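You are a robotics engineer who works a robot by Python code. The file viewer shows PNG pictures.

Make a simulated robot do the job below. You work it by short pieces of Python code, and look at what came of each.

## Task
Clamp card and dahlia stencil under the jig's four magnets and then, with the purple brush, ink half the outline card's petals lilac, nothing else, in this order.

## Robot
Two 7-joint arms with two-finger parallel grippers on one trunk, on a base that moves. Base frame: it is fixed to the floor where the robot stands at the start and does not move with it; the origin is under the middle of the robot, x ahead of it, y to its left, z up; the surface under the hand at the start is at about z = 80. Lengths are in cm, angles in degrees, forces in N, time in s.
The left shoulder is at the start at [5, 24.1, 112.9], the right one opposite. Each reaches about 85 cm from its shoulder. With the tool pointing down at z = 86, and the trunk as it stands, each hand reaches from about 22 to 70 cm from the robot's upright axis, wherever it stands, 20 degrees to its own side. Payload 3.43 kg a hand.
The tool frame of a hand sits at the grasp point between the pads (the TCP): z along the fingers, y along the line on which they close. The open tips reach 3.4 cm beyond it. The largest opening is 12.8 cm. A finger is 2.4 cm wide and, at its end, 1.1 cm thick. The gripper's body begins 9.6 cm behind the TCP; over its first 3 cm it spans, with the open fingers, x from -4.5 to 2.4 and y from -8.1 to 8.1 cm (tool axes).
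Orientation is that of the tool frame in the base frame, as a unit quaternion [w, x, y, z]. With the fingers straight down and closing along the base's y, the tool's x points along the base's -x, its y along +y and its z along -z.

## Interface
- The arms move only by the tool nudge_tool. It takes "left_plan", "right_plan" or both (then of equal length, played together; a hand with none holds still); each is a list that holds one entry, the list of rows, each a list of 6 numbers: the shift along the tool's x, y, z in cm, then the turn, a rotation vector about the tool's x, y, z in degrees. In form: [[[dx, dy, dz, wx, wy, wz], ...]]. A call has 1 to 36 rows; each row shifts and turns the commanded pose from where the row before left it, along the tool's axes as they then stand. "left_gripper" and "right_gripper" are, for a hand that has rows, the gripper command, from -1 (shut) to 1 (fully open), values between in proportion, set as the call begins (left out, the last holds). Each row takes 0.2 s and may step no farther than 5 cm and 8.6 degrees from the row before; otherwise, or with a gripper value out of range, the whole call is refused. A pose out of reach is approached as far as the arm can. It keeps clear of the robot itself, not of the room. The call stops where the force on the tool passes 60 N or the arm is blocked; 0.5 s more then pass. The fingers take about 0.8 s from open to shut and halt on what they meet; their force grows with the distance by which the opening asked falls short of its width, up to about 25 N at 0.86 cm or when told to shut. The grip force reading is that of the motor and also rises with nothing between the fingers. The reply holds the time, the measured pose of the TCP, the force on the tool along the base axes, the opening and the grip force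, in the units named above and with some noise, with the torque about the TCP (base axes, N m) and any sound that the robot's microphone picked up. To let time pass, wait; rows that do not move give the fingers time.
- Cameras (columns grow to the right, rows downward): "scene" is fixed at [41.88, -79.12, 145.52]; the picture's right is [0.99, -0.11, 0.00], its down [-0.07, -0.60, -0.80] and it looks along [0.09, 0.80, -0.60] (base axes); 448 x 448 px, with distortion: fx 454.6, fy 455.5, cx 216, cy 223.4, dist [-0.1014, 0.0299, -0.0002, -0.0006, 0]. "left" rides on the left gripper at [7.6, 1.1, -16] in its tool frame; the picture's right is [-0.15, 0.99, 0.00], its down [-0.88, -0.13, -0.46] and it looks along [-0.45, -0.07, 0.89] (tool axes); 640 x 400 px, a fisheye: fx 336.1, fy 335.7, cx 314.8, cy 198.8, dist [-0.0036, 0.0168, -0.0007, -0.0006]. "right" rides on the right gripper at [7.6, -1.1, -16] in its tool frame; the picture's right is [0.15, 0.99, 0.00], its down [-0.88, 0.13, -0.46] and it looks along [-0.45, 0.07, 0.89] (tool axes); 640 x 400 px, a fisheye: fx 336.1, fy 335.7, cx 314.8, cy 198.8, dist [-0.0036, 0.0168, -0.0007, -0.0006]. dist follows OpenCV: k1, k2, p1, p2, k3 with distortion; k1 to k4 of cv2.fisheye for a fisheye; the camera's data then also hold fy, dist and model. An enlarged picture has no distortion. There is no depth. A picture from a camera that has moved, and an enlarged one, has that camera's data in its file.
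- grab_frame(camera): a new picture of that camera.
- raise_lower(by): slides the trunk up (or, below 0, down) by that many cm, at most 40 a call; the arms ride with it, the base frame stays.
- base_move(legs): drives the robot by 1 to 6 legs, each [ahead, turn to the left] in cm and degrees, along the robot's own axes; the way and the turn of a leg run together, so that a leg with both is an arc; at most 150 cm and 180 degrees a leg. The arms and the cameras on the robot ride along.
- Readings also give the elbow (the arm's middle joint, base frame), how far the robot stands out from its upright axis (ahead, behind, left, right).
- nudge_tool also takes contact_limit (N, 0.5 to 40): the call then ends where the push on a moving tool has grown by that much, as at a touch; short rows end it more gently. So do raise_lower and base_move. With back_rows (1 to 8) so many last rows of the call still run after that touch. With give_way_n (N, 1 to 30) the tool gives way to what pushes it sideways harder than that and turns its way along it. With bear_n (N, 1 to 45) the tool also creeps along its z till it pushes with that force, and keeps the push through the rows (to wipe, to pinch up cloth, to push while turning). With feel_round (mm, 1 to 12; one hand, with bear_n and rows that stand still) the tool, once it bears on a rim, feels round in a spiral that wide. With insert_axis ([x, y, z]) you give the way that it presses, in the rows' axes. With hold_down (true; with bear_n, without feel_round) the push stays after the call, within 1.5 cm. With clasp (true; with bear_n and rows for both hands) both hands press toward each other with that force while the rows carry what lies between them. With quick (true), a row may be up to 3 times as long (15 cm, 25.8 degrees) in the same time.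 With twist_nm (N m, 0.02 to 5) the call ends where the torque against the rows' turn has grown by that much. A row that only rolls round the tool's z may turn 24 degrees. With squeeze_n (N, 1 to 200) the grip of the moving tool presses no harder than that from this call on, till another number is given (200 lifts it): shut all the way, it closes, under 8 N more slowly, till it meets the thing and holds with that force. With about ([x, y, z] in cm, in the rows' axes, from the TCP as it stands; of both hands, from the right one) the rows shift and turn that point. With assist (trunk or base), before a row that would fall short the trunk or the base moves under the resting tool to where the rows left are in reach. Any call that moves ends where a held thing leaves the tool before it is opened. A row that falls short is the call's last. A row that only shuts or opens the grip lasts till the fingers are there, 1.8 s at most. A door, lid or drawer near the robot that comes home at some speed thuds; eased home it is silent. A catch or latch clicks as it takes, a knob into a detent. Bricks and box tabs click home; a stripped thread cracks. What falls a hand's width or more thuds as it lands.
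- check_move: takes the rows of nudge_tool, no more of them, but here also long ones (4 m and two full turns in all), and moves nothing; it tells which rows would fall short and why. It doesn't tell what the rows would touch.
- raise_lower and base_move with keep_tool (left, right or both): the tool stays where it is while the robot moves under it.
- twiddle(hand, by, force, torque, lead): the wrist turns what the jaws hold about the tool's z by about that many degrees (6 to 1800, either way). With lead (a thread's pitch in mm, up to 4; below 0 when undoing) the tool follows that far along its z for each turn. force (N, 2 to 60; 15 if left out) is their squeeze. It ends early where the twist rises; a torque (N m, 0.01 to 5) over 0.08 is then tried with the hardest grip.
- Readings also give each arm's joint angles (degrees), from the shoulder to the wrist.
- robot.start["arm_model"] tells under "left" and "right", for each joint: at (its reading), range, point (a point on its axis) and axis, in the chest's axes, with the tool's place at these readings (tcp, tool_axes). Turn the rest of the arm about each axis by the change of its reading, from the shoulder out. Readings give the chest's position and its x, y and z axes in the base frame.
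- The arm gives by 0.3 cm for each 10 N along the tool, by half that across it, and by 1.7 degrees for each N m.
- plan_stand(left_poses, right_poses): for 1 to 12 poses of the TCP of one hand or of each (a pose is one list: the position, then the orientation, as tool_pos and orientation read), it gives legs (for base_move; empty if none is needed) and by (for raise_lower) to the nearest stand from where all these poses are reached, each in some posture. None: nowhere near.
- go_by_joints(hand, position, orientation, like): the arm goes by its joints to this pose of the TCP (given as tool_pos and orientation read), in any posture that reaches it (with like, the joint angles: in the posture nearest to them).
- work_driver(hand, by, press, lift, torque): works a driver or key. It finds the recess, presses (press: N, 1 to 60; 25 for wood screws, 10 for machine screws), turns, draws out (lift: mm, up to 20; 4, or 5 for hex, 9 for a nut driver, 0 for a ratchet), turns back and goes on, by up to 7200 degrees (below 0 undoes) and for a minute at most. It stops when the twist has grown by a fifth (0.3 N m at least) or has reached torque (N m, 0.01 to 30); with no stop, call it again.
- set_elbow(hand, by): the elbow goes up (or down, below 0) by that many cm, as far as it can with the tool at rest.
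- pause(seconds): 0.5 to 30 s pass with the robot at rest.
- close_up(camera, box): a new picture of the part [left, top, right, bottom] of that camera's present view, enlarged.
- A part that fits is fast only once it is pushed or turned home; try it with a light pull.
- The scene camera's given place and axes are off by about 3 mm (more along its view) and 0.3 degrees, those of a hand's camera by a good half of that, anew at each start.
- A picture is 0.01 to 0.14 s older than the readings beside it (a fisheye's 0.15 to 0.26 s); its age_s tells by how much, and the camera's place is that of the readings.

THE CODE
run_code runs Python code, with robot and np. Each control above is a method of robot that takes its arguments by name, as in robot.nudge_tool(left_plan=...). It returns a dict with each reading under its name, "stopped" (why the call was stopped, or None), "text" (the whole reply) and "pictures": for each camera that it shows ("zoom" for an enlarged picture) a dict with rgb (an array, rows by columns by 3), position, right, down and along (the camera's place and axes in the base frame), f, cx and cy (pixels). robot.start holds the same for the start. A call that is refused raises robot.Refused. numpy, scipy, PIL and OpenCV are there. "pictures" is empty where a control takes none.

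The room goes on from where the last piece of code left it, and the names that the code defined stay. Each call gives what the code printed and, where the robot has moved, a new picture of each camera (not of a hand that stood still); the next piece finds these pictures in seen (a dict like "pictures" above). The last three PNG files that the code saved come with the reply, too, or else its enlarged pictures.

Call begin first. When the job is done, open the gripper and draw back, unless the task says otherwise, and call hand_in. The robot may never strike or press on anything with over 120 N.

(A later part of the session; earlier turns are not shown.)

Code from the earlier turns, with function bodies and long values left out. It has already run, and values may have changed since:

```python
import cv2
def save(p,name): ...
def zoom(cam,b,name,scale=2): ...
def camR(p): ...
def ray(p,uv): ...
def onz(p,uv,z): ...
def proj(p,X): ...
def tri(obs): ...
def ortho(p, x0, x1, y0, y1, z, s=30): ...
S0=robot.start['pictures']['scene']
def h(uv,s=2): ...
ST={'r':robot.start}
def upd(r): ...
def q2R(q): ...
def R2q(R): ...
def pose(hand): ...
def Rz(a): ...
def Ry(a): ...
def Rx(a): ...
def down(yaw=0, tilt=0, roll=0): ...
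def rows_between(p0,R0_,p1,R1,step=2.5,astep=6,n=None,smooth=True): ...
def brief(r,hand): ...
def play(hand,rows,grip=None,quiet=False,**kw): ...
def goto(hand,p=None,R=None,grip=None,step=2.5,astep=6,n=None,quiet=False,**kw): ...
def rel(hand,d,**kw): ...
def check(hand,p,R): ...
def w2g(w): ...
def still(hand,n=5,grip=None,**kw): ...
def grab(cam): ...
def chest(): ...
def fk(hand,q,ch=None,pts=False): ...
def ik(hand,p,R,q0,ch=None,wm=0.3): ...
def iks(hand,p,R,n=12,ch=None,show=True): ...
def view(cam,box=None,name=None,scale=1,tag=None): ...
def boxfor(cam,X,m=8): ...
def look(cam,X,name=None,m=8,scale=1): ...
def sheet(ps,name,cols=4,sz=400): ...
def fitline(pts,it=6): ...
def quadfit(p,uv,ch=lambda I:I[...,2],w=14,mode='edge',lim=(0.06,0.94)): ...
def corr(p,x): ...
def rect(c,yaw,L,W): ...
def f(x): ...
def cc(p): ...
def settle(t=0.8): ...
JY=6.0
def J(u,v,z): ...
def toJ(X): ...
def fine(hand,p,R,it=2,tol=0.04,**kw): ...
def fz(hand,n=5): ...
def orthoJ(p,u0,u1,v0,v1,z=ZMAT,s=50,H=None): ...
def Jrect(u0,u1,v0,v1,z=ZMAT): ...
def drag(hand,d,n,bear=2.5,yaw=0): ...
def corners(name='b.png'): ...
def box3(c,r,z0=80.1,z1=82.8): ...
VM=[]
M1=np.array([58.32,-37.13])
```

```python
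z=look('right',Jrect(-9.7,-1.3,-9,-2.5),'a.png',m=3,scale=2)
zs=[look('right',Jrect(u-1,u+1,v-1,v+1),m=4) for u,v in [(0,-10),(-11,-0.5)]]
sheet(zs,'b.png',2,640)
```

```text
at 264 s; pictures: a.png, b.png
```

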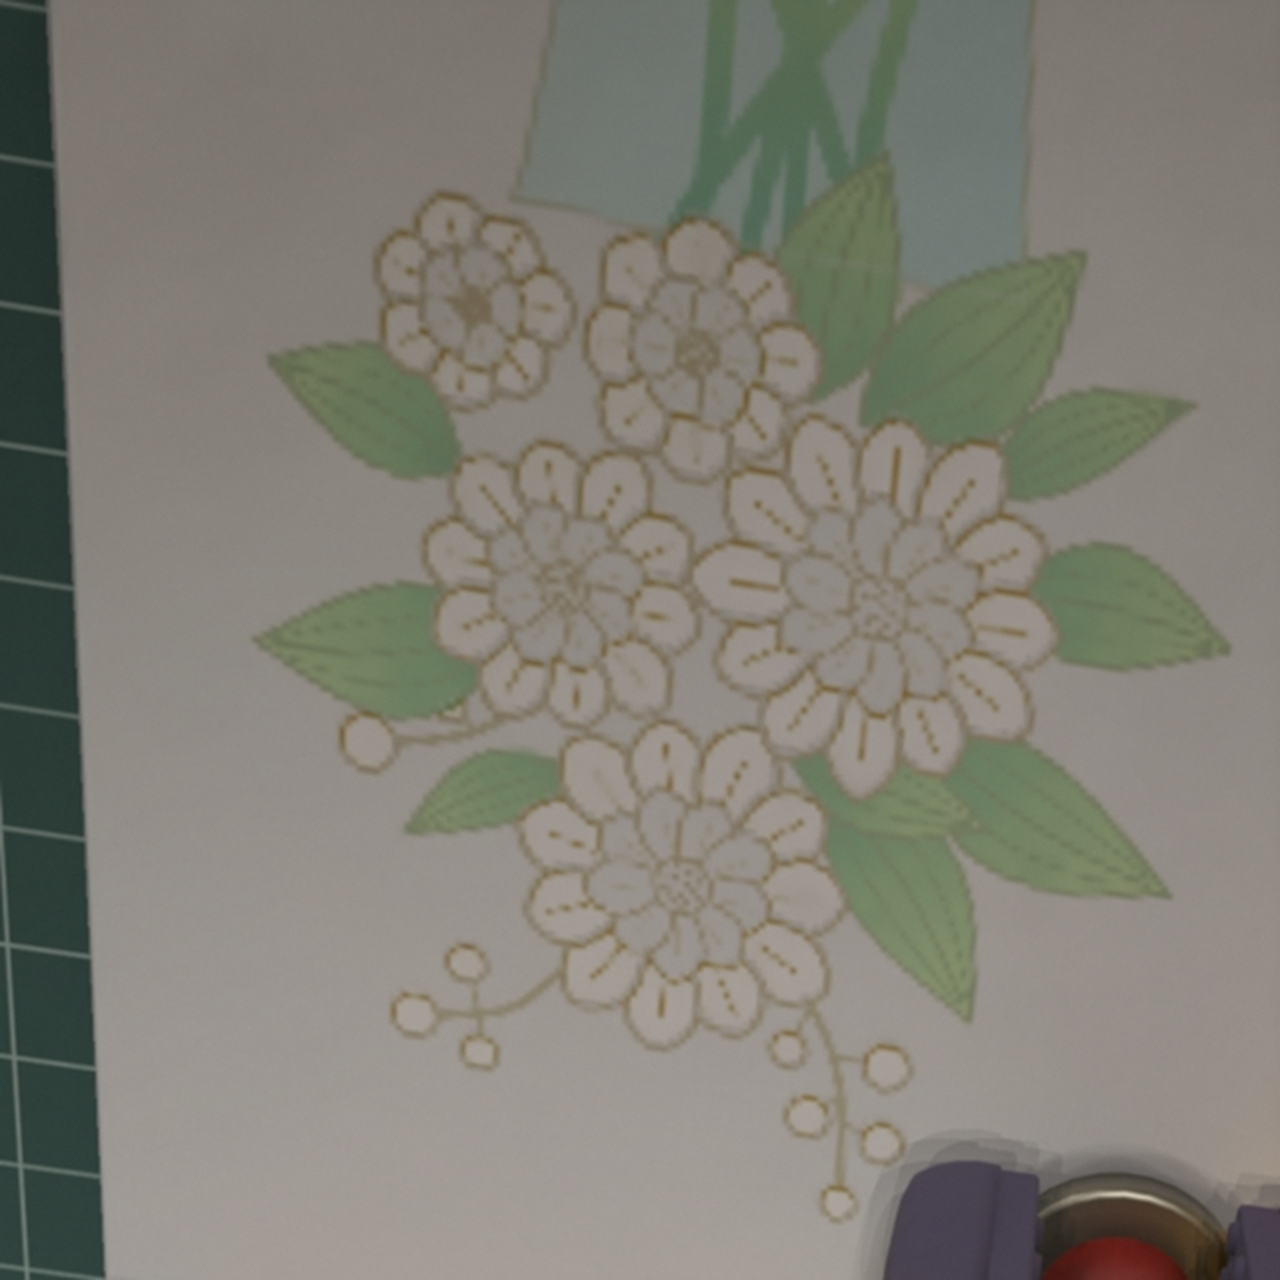

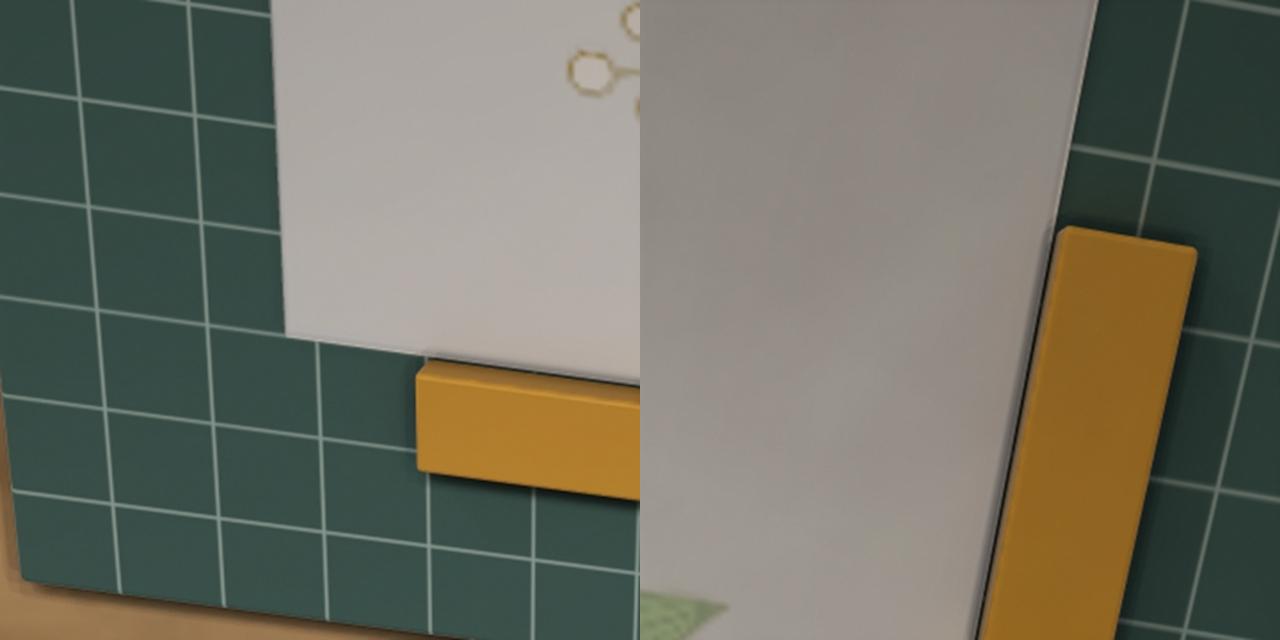

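```python
P0=pose('right')[0]
play('right',[[-0.05,0.03,0,0,0,0]]*3)
F,T,P=fz('right',3); print(F,T,toJ(P)-toJ(P0))
z=look('right',Jrect(-9.7,-1.3,-9,-2.5),'a.png',m=3,scale=2)
zs=[look('right',Jrect(u-1,u+1,v-1,v+1),m=4) for u,v in [(0,-10),(-11,-0.5)]]
sheet(zs,'b.png',2,640)
```

```text
t=264.7 right p=[ 57.11 -20.16  84.98] z=[0.002, -0.006, -1.0] y=[-0.11, 0.994, -0.006] F=[-1.5, -0.5, 2.9] w=1.57 gf=11.6 stop=None
[-1.9 -0.7  2.8] [-0.06  0.01  0.01] [0.07 0.06 0.  ]
at 265 s; pictures: scene, a.png, b.png
```

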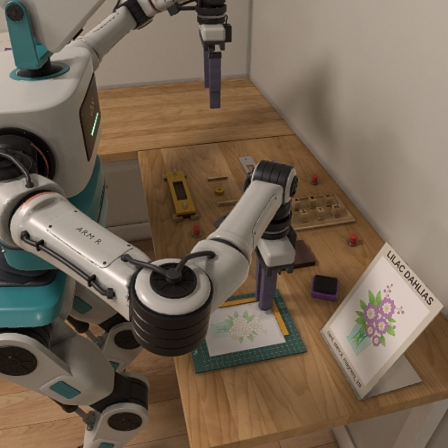

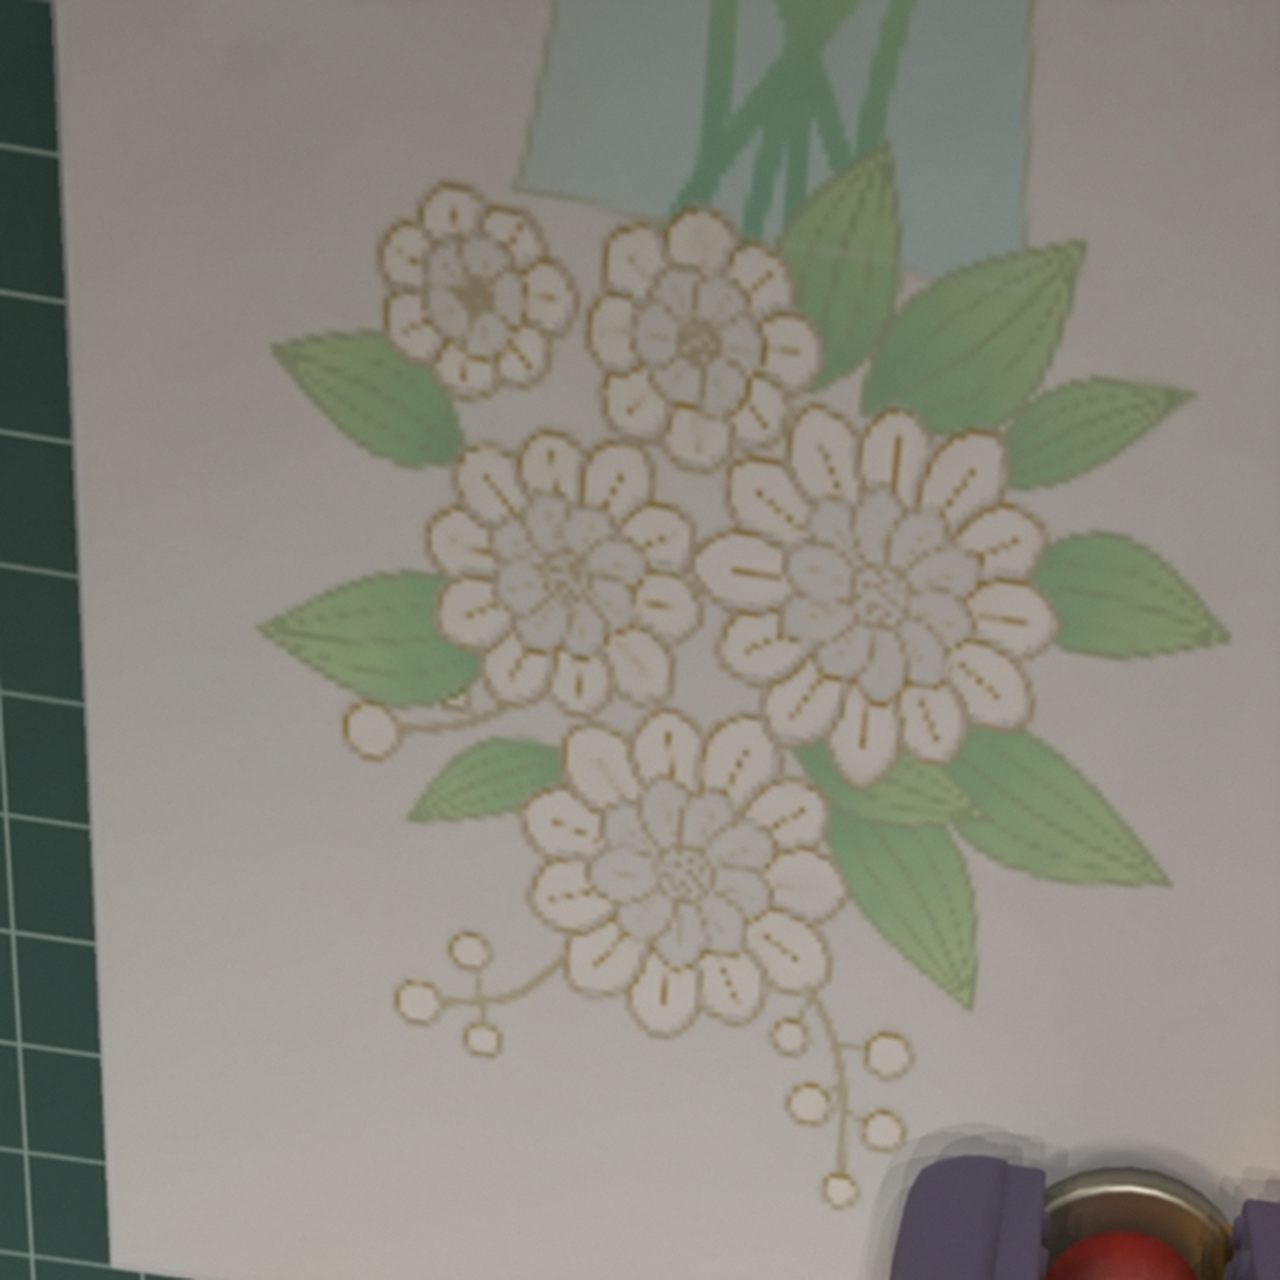

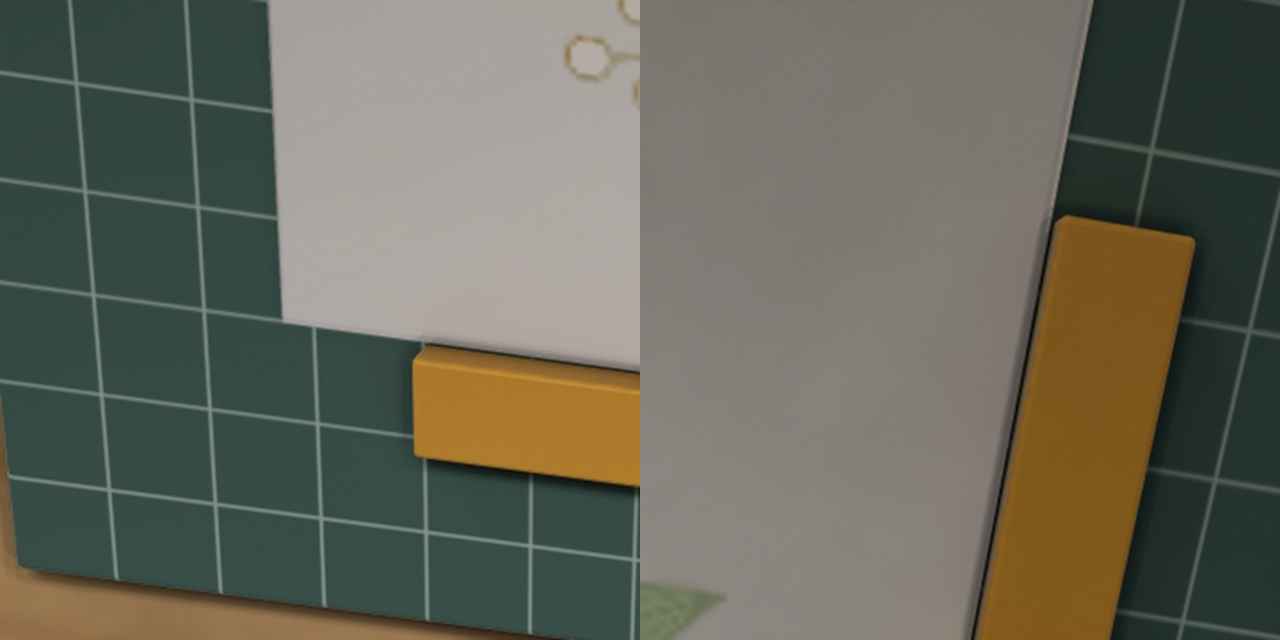

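```python
still('right',6,grip=w2g(4))
play('right',[[0,0,-0.3,0,0,0]]*2+[[0,0,-1,0,0,0]]*4)
settle(0.5)
z=look('right',Jrect(-9.7,0.5,-9,0.5),'a.png',m=3,scale=2)
def redc(p):
    I=np.asarray(p['rgb']).astype(float); m=((I[...,0]>2.0*I[...,1])&(I[...,0]>1.9*I[...,2])&(I[...,0]>50)&(I[...,1]<1.45*I[...,2]+6)).astype(np.uint8)
    m=cv2.morphologyEx(m,cv2.MORPH_OPEN,np.ones((5,5),np.uint8))
    n,l,st,c=cv2.connectedComponentsWithStats(m); k=1+np.argmax(st[1:,4])
    hull=cv2.convexHull(np.argwhere(l==k)[:,::-1].astype(np.int32)); M=cv2.moments(hull)
    return np.array([M['m10'],M['m01']])/M['m00']
for p in VM[:2]: print(redc(p),[onz(cc(p),redc(p),zz)[0,:2] for zz in (81.4,81.6,81.8)])
M2=np.array([46.1,4.4])
goto('right',[50,-8,90],down(JY))
goto('right',[*M2,89],down(0)); settle()
p=look('right',box3(M2,1.3),'b.png',m=8); print([onz(cc(p),redc(p),zz)[0,:2] for zz in (81.4,81.6,81.8)])
```

```text
t=267.2 right p=[ 57.33 -20.2   84.87] z=[-0.0, 0.004, -1.0] y=[-0.112, 0.994, 0.004] F=[-0.2, -0.3, -0.1] w=3.94 gf=0.0 stop=None
t=268.7 right p=[ 57.11 -20.04  89.51] z=[0.002, 0.004, -1.0] y=[-0.112, 0.994, 0.004] F=[0.0, -0.9, -0.7] w=3.94 gf=0.0 stop=None
[364.58 332.76] [array([ 58.45, -37.16]), array([ 58.34, -37.17]), array([ 58.22, -37.18])]
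[367.76 344.35] [array([ 58.46, -37.1 ]), array([ 58.4 , -37.11]), array([ 58.33, -37.12])]
t=271.2 right p=[50.1  -8.13 89.84] z=[0.004, -0.002, -1.0] y=[-0.102, 0.995, -0.002] F=[0.1, 0.3, -0.4] w=3.94 gf=0.0 stop=None
t=273.1 right p=[46.24  4.53 89.04] z=[0.002, 0.0, -1.0] y=[-0.002, 1.0, -0.0] F=[0.0, 0.4, 0.8] w=3.94 gf=0.1 stop=None
[array([46.07,  4.18]), array([46.01,  4.17]), array([45.94,  4.16])]
at 274 s; pictures: scene, right, a.png, b.png
```

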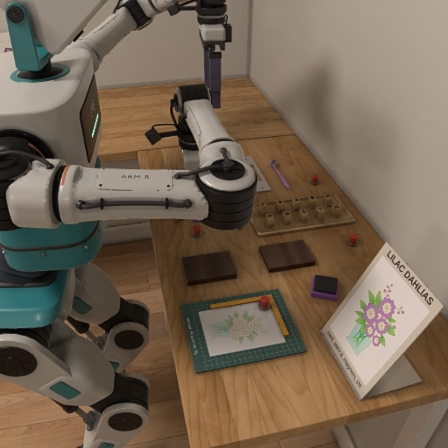

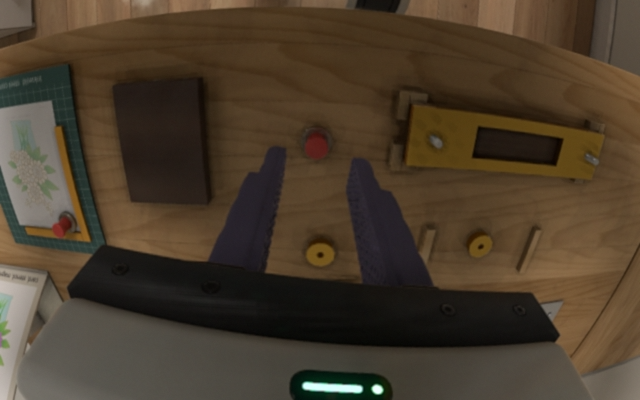

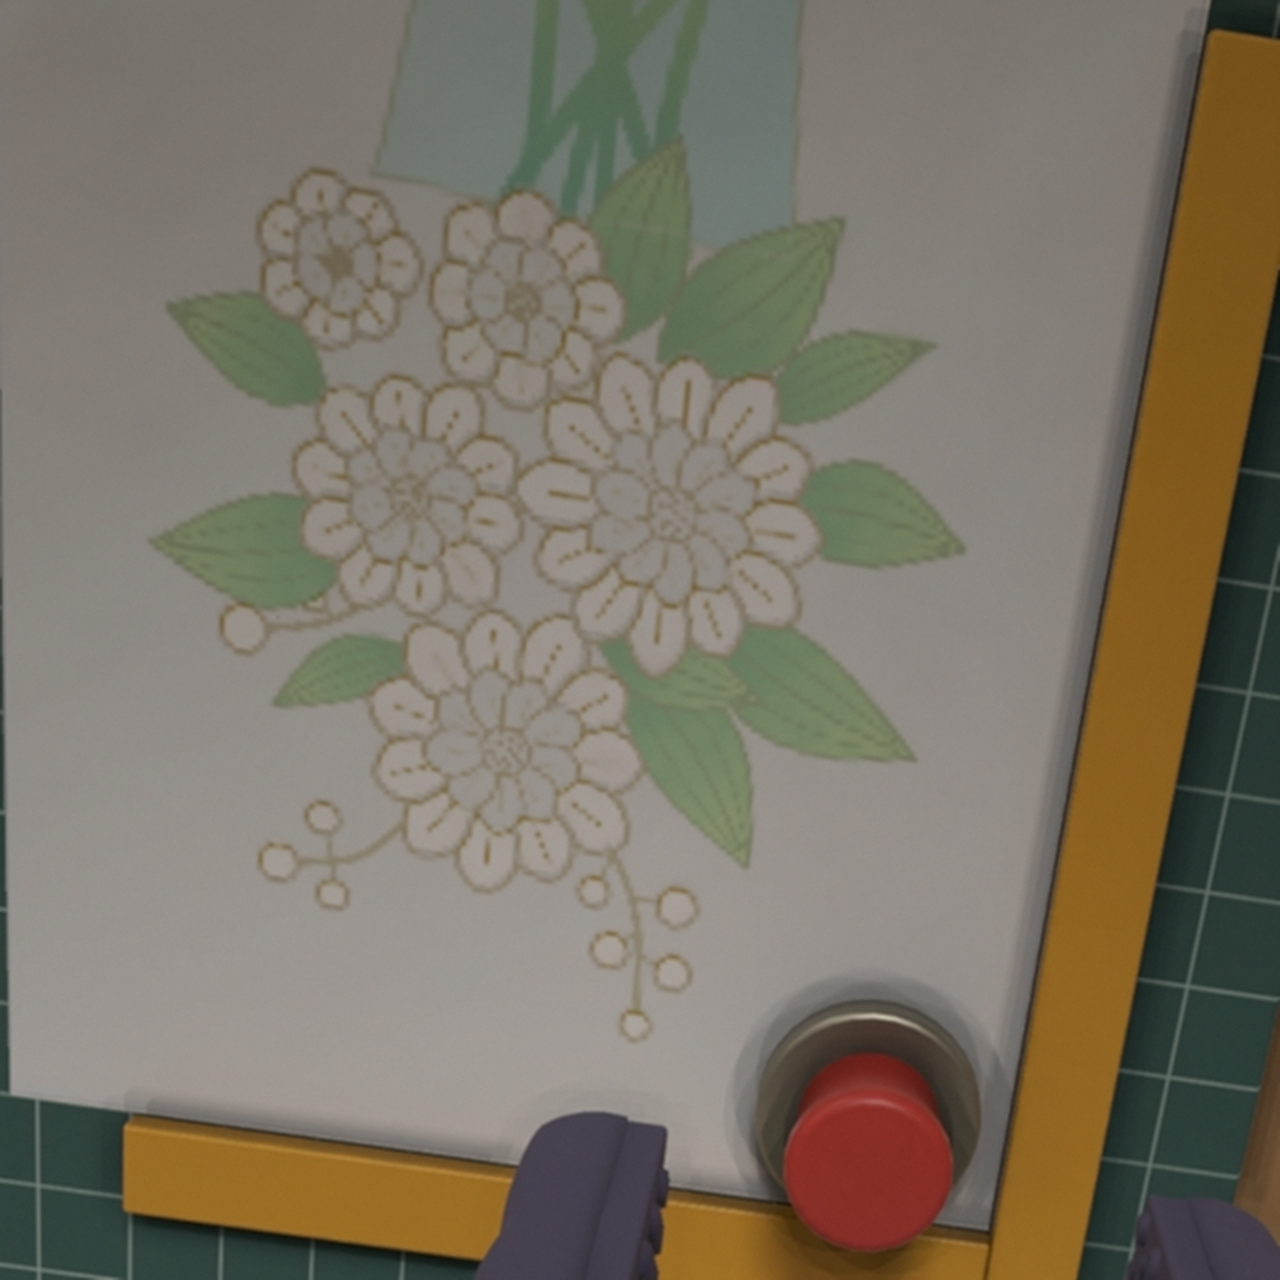

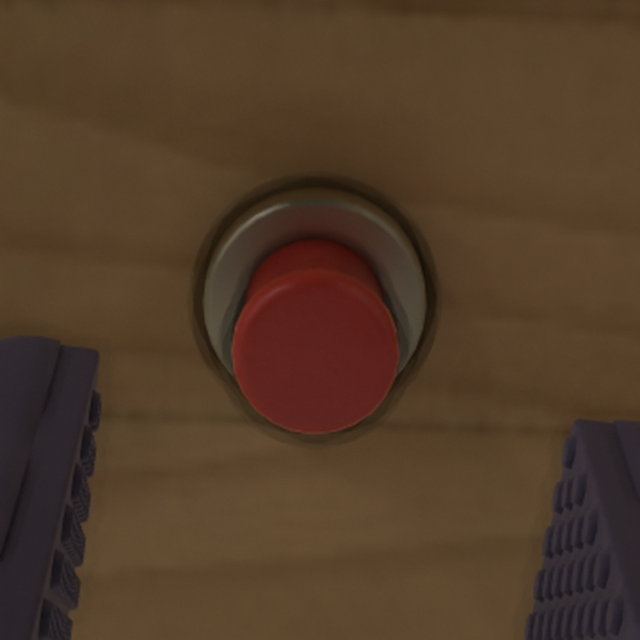

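```python
M2=np.array([45.95,4.3])
fine('right',[*M2,86.5],down(0),step=1,it=1)
fine('right',[*M2,84.42],down(0),step=0.5,it=1)
a=view('right',[270,110,370,210])
r=still('right',8,grip=-1,squeeze_n=14)
GZ=pose('right')[0][2]
rel('right',[0,0,4.5],step=0.7);settle(0.5)
b=view('right',[270,110,370,210])
goto('right',J(-12.5,-9.15,88.8),down(JY),step=2.2)
fine('right',J(-12.5,-9.15,GZ+1.2),down(JY),step=0.6,it=1)
print(toJ(pose('right')[0]),GZ)
c=view('right',[250,90,390,230])
sheet([a,b,c],'a.png',3,560)
```

```text
t=276.7 right p=[45.93  4.25 86.63] z=[0.002, 0.0, -1.0] y=[0.0, 1.0, 0.0] F=[-0.4, -0.1, -0.1] w=3.94 gf=0.1 stop=None
t=280.0 right p=[46.04  4.2  84.45] z=[0.002, 0.0, -1.0] y=[0.0, 1.0, 0.0] F=[0.6, -0.3, -0.1] w=3.94 gf=0.1 stop=None
t=283.0 right p=[46.04  4.2  84.47] z=[0.002, 0.0, -1.0] y=[0.0, 1.0, 0.0] F=[-0.3, -0.6, 0.4] w=1.57 gf=12.9 stop=None
t=285.2 right p=[45.96  4.22 88.96] z=[0.0, 0.0, -1.0] y=[0.0, 1.0, 0.0] F=[-0.5, -0.4, -0.4] w=1.57 gf=12.2 stop=None
t=289.7 right p=[ 47.19 -29.31  88.97] z=[-0.002, -0.002, -1.0] y=[-0.106, 0.994, -0.002] F=[1.0, -0.3, 0.1] w=1.57 gf=12.1 stop=None
t=293.1 right p=[ 46.89 -29.24  85.55] z=[-0.0, 0.002, -1.0] y=[-0.104, 0.995, 0.002] F=[-0.2, 0.2, 0.5] w=1.57 gf=12.9 stop=None
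[-12.67  -9.29  85.55] 84.47
at 293 s; pictures: scene, right, a.png
```

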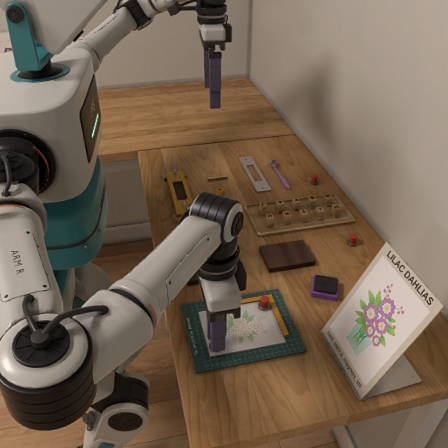

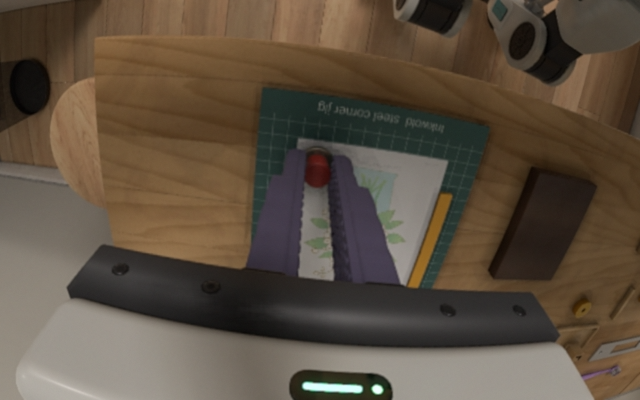

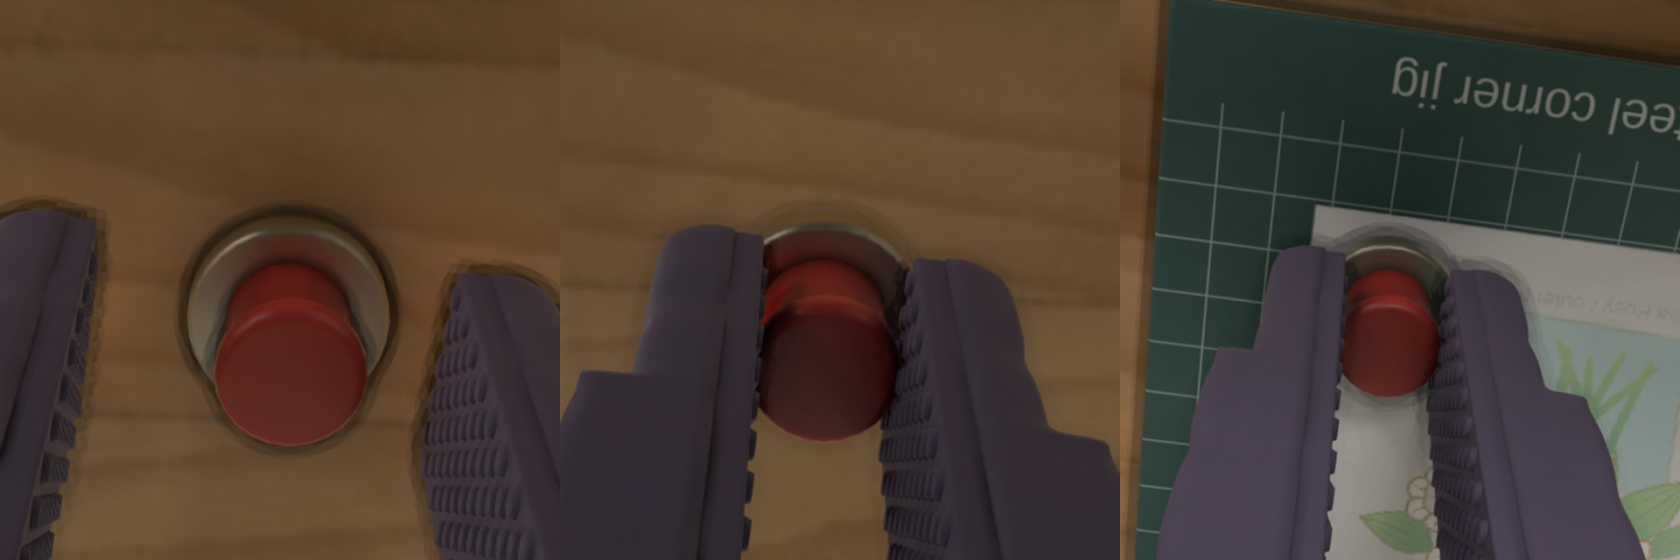

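```python
def setdown(hand,zt):
    for i in range(12):
        dz=pose(hand)[0][2]-zt
        if dz<0.05: break
        play(hand,[[0,0,min(0.1,dz/2),0,0,0]]*2 if dz>0.25 else [[0,0,0.06,0,0,0]],quiet=True)
        F,T,P=fz(hand,3); print(F,toJ(P))
        if F[2]>1.3: break
rel('right',Rz(JY)@[0.2,0.15,0],n=3)
setdown('right',GZ+0.66)
still('right',6,grip=w2g(4))
play('right',[[0,0,-0.3,0,0,0]]*2+[[0,0,-1,0,0,0]]*4)
goto('right',J(-4.5,-5.4,89),down(JY),grip=1);settle()
z=look('right',Jrect(-9.7,-1.3,-9,-2.5),'a.png',m=3,scale=2)
z=look('right',Jrect(-14.5,1,-11.2,1),'b.png')
```

```text
t=293.9 right p=[ 47.13 -28.86  85.65] z=[-0.0, 0.002, -1.0] y=[-0.102, 0.995, 0.002] F=[1.2, 0.4, 0.5] w=1.57 gf=11.9 stop=None
[ 0.6  0.2 -0.4] [-12.42  -9.12  85.42]
[ 1.  -0.5 -0.4] [-12.35  -9.14  85.26]
[ 0.  -0.8 -0.5] [-12.34  -9.05  85.11]
t=299.4 right p=[ 47.18 -28.97  85.11] z=[-0.0, 0.002, -1.0] y=[-0.104, 0.995, 0.002] F=[0.0, 0.1, -0.1] w=3.95 gf=0.0 stop=None
t=301.0 right p=[ 47.23 -29.12  89.79] z=[0.002, 0.002, -1.0] y=[-0.104, 0.995, 0.002] F=[0.1, -0.3, 0.0] w=3.95 gf=0.0 stop=None
t=302.6 right p=[ 54.52 -24.53  88.86] z=[-0.002, 0.002, -1.0] y=[-0.102, 0.995, 0.002] F=[-0.5, -0.6, -0.3] w=12.78 gf=0.0 stop=None
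at 303 s; pictures: scene, right, a.png, b.png
```

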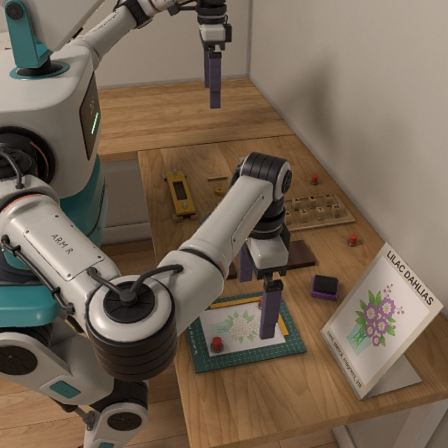

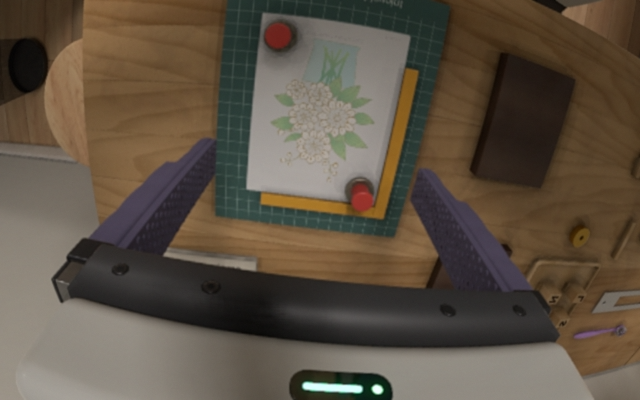

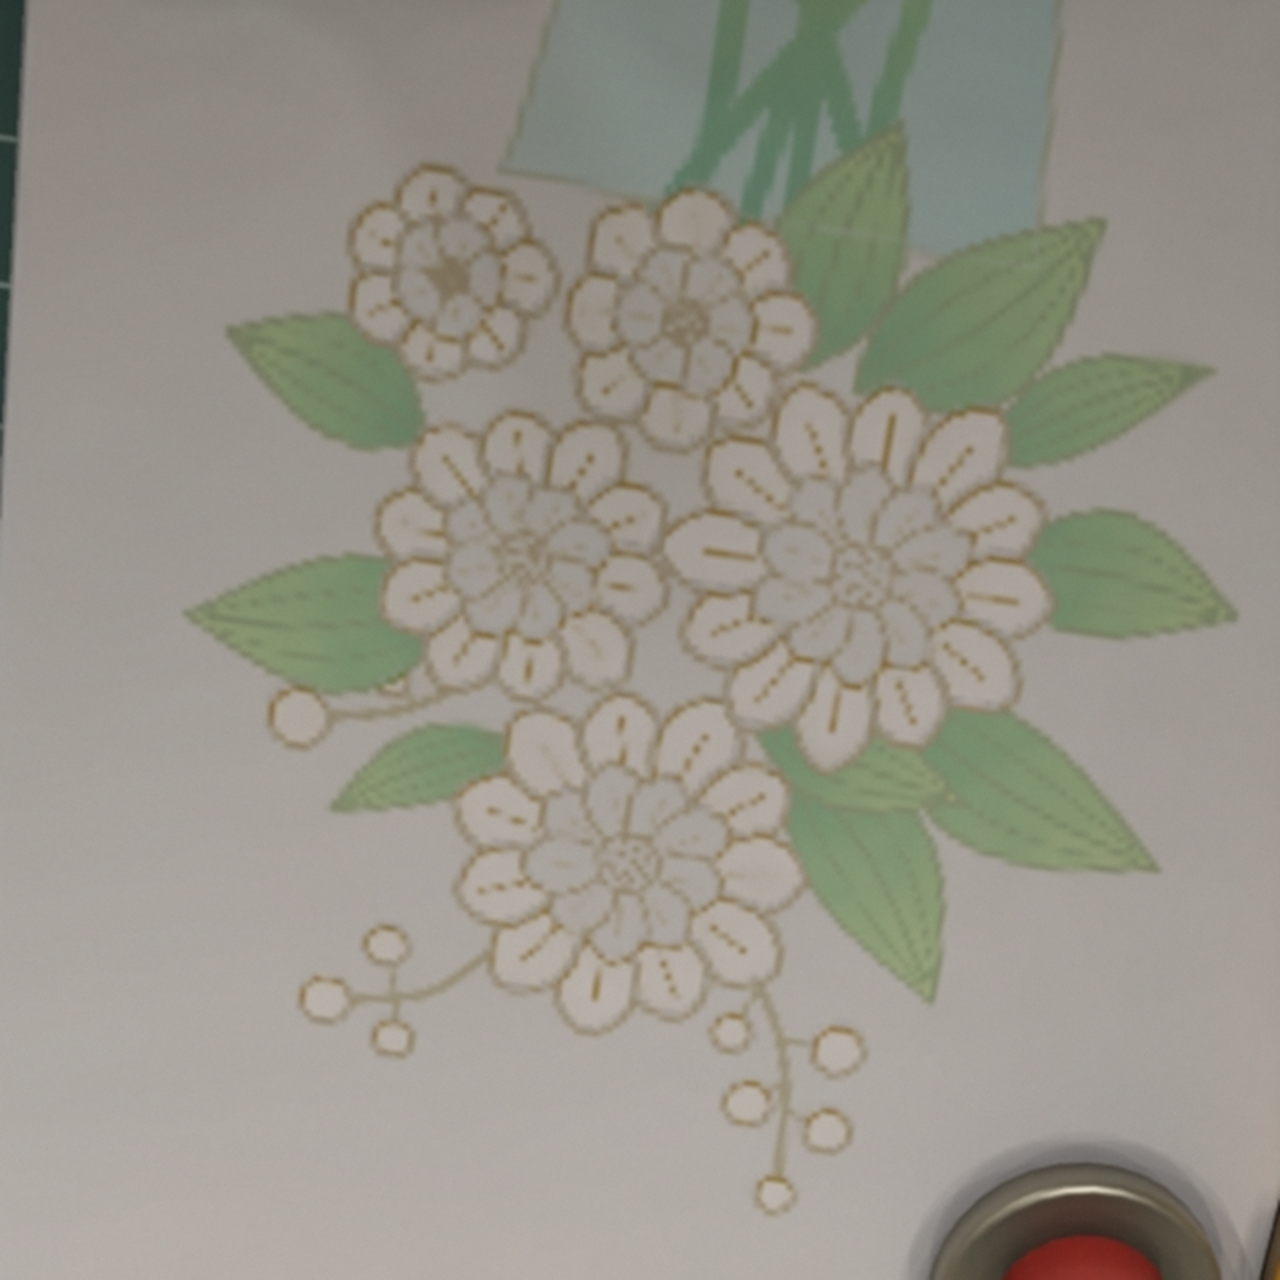

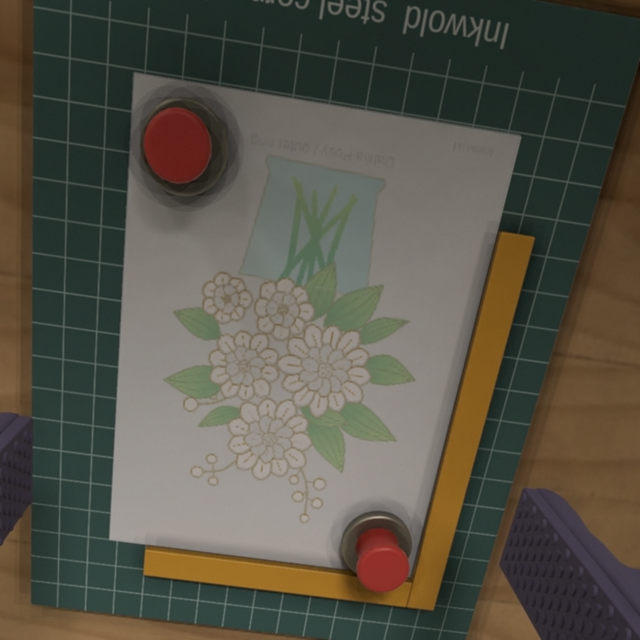

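```python
print('wall',onz(S0,[[250,80],[296,137],[352,205],[385,245]],80.0))
M3=np.array([81.5,-3.2]);M4=np.array([80.3,23.4])
for hand,M,yaws in [('right',M3,(6,18)),('left',M3,(-20,0)),('left',M4,(0,))]:
  for yaw in yaws:
    for t in (15,25,35):
        R=down(yaw,t); p=np.r_[M,81.8]-R[:,2]*2.6
        q,e,m=ik(hand,p,R,np.array(ST['r'][hand+'_joint angles']))
        print(hand,M,yaw,t,q.round(0),round(e,2),round(m))
for hand,yaws in [('right',(6,30)),('left',(-45,-20,6))]:
  for yaw in yaws:
    for uv in [(-12.5,-1.5),(-1.4,-9.4)]:
        R=down(yaw,25); p=J(*uv,82.4)-R[:,2]*2.6
        q,e,m=ik(hand,p,R,np.array(ST['r'][hand+'_joint angles']))
        print(hand,uv,yaw,q.round(0),round(e,2),round(m),fk(hand,q,None,True)[2][3])
```

```text
wall [[ 76.76 106.87  80.  ]
 [ 82.41  51.67  80.  ]
 [ 87.03  11.97  80.  ]
 [ 89.08  -4.49  80.  ]]
right [81.5 -3.2] 6 15 [  85.   -8.  -92.   22.  -97.   71. -154.] 0.03 15
right [81.5 -3.2] 6 25 [  86.    5.  -98.   51. -106.   62. -133.] 0.0 28
right [81.5 -3.2] 6 35 [  86.   11. -103.   66. -120.   56. -117.] 0.0 34
right [81.5 -3.2] 18 15 [  85.   -6.  -92.   24.  -95.   70. -167.] 0.03 5
right [81.5 -3.2] 18 25 [  85.    8.  -97.   53. -102.   59. -148.] 0.0 24
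right [81.5 -3.2] 18 35 [  86.   15. -102.   68. -114.   49. -132.] 0.0 38
left [81.5 -3.2] -20 15 [  84.  -19.  -89.    8.  -96.   68. -172.] 1.38 0
left [81.5 -3.2] -20 25 [  84.   -4.  -96.   40. -101.   60. -152.] 0.01 19
left [81.5 -3.2] -20 35 [  85.    4. -102.   58. -113.   50. -134.] 0.0 27
left [81.5 -3.2] 0 15 [  84.  -22.  -91.    8. -100.   70. -149.] 1.85 1
left [81.5 -3.2] 0 25 [  84.  -12.  -97.   32. -107.   65. -131.] 0.01 11
left [81.5 -3.2] 0 35 [  85.   -4. -102.   52. -120.   61. -112.] 0.0 19
left [80.3 23.4] 0 15 [  86.   26.  -95.   55.  -97.   70. -149.] 0.0 23
left [80.3 23.4] 0 25 [  86.   34.  -98.   71. -107.   61. -137.] 0.0 35
left [80.3 23.4] 0 35 [  85.   39. -100.   83. -122.   54. -123.] 0.0 42
right (-12.5, -1.5) 6 [  71.   65.  -90.  144. -129.   81. -104.] 3.42 0 [ 31.85 -51.37 108.22]
right (-1.4, -9.4) 6 [  73.   72.  -85.  128. -122.   69. -125.] 0.0 16 [ 28.8  -52.93 109.67]
right (-12.5, -1.5) 30 [  64.   79.  -82.  144. -121.   64. -140.] 2.06 0 [ 25.26 -54.03 109.6 ]
right (-1.4, -9.4) 30 [  73.   77.  -85.  122. -107.   59. -161.] 0.0 11 [ 26.53 -53.76 110.39]
left (-12.5, -1.5) -45 [  87.  -14. -100.   96. -118.   72. -108.] 0.0 9 [ 47.3   14.67 111.  ]
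left (-1.4, -9.4) -45 [  78.  -23.  -90.   61. -118.   68. -138.] 0.82 0 [ 44.96  10.25 107.19]
left (-12.5, -1.5) -20 [  87.  -23. -100.   90. -118.   83.  -83.] 0.01 0 [ 45.55  10.36 110.99]
left (-1.4, -9.4) -20 [  77.  -23.  -90.   66. -127.   77. -109.] 3.73 0 [ 44.81  10.25 106.5 ]
left (-12.5, -1.5) 6 [  70.  -23.  -90.   87. -133.  102.  -70.] 3.21 0 [ 43.81  10.25 103.22]
left (-1.4, -9.4) 6 [  77.  -23.  -90.   67. -129.   84.  -84.] 7.54 0 [ 44.8   10.25 106.49]
at 303 s; pictures: none, as the robot has not moved
```

```python
R3=down(6,22)
def gp(M,R,h=0,z=82.0): return np.r_[M,z+h]-R[:,2]*2.65
goto('right',[60,-14,93],down(6,10),grip=w2g(4))
goto('right',gp(M3,R3,5),R3); settle()
print(ST['r']['right_joint angles'])
p=look('right',box3(M3,1.3),'b.png',m=8); print([onz(cc(p),redc(p),zz)[0,:2] for zz in (81.4,81.6,81.8)])
```

```text
t=305.4 right p=[ 59.89 -13.89  93.24] z=[0.173, 0.013, -0.985] y=[-0.104, 0.995, -0.005] F=[0.2, 0.4, 0.5] w=8.29 gf=0.2 stop=None
t=308.3 right p=[80.53 -3.21 89.28] z=[0.369, 0.04, -0.928] y=[-0.11, 0.994, -0.001] F=[-0.2, 1.0, 1.1] w=3.99 gf=0.1 stop=None
[85.3, 2.6, -83.3, 46.7, -111.6, 74.3, -140.7]
[array([81.34, -3.04]), array([81.21, -3.07]), array([81.07, -3.1 ])]
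at 309 s; pictures: scene, right, b.png
```

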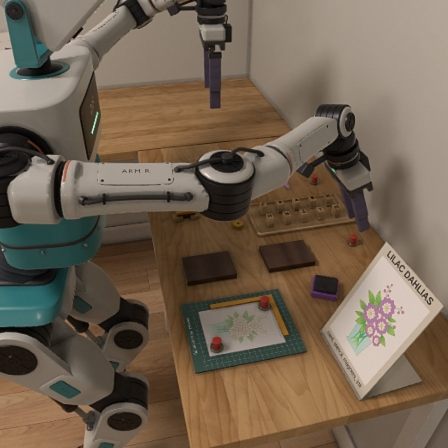

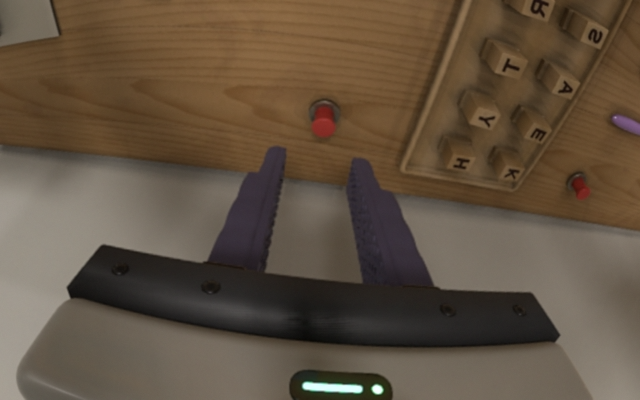

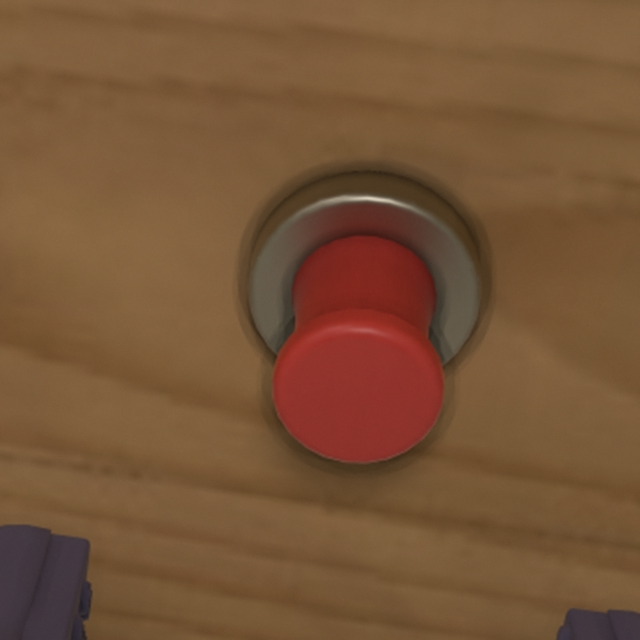

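```python
M3=np.array([81.27,-2.9])
fine('right',gp(M3,R3,2),R3,step=1,it=1)
fine('right',gp(M3,R3,0),R3,step=0.4,it=1,contact_limit=5)
a=view('right',[270,110,370,210])
r=still('right',8,grip=-1,squeeze_n=14)
G3=pose('right'); GZ=G3[0][2]
b=view('right',[270,110,370,210])
rel('right',[0,0,5],step=0.7);settle(0.5)
c=view('right',[270,110,370,210])
sheet([a,b,c],'a.png',3,560)
```

```text
t=312.0 right p=[80.31 -3.   86.44] z=[0.368, 0.038, -0.929] y=[-0.102, 0.995, 0.001] F=[0.9, 0.4, 0.1] w=3.99 gf=0.1 stop=None
t=315.1 right p=[80.29 -2.95 84.46] z=[0.375, 0.037, -0.926] y=[-0.103, 0.995, -0.002] F=[-0.1, 0.4, -0.2] w=3.99 gf=0.0 stop=None
t=318.1 right p=[80.24 -3.06 84.32] z=[0.375, 0.037, -0.926] y=[-0.103, 0.995, -0.002] F=[-0.2, 0.6, -0.8] w=1.57 gf=12.5 stop=None
t=320.4 right p=[80.26 -3.   89.3 ] z=[0.375, 0.037, -0.926] y=[-0.103, 0.995, -0.002] F=[-0.5, 0.6, -0.8] w=1.57 gf=11.9 stop=None
at 321 s; pictures: scene, right, a.png
```

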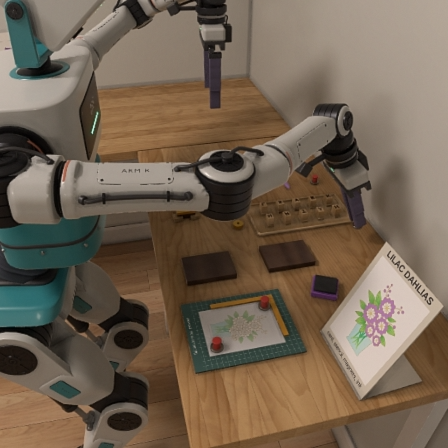

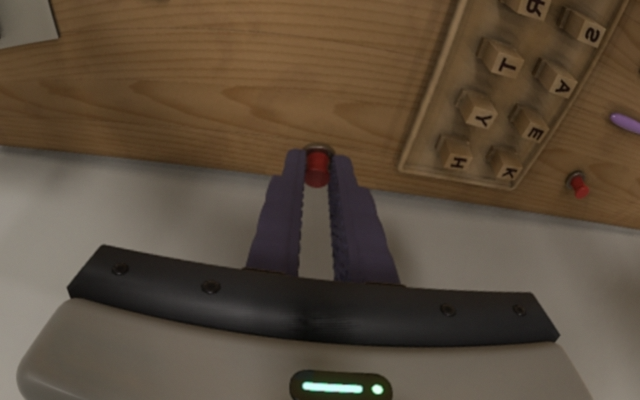

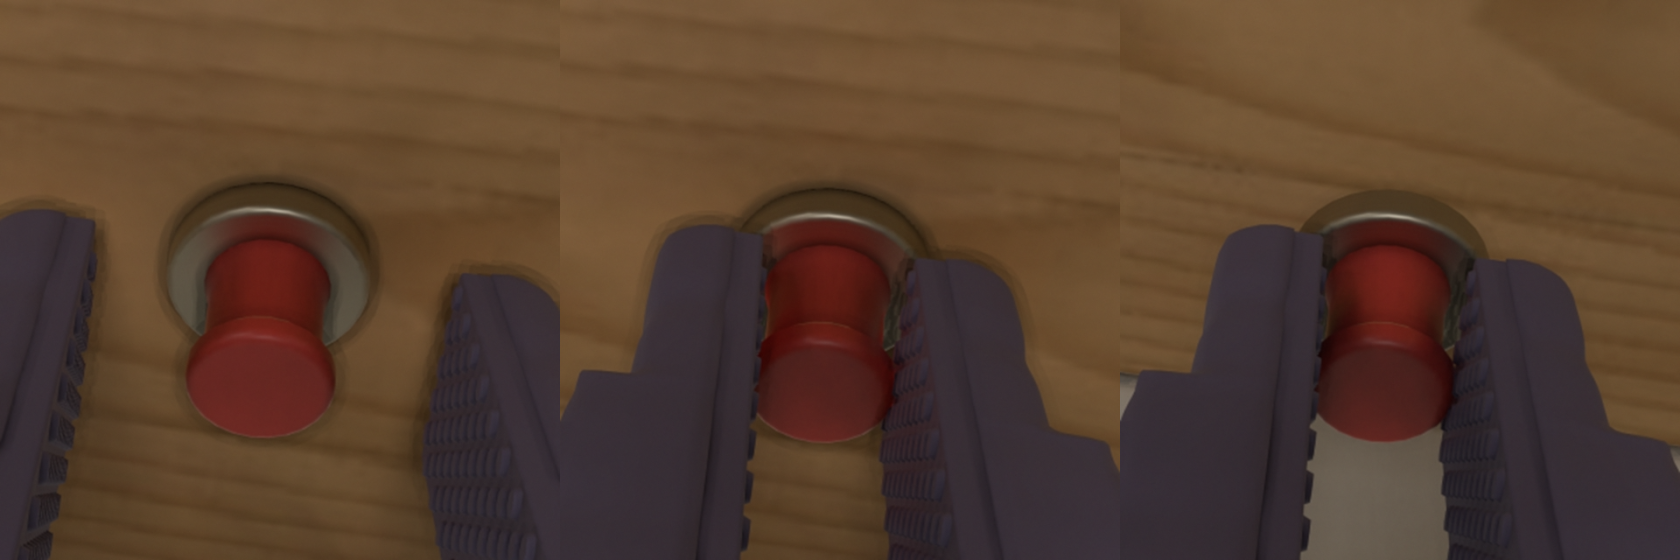

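```python
goto('right',[62,-11,89.3],R3,step=2.2)
goto('right',J(-2.5,-9.3,89),R3,step=2.2)
fine('right',J(-2.55,-9.3,GZ+1.3),R3,step=0.6,it=1)
print(toJ(pose('right')[0]),GZ)
c=view('right',[250,90,390,230],'a.png')
z=view('scene',[245,295,305,355],'b.png',1.5)
```

```text
t=323.8 right p=[ 61.97 -11.23  89.51] z=[0.366, 0.043, -0.93] y=[-0.105, 0.995, 0.004] F=[0.0, 0.2, -0.1] w=1.57 gf=12.4 stop=None
t=326.3 right p=[ 57.12 -28.12  89.04] z=[0.374, 0.037, -0.927] y=[-0.103, 0.995, -0.002] F=[0.0, -0.9, -0.3] w=1.57 gf=12.2 stop=None
t=329.6 right p=[ 56.88 -28.3   85.62] z=[0.374, 0.037, -0.927] y=[-0.103, 0.995, -0.002] F=[0.9, -0.9, -0.5] w=1.57 gf=12.2 stop=None
[-2.64 -9.4  85.62] 84.32
at 330 s; pictures: scene, right, a.png, b.png
```

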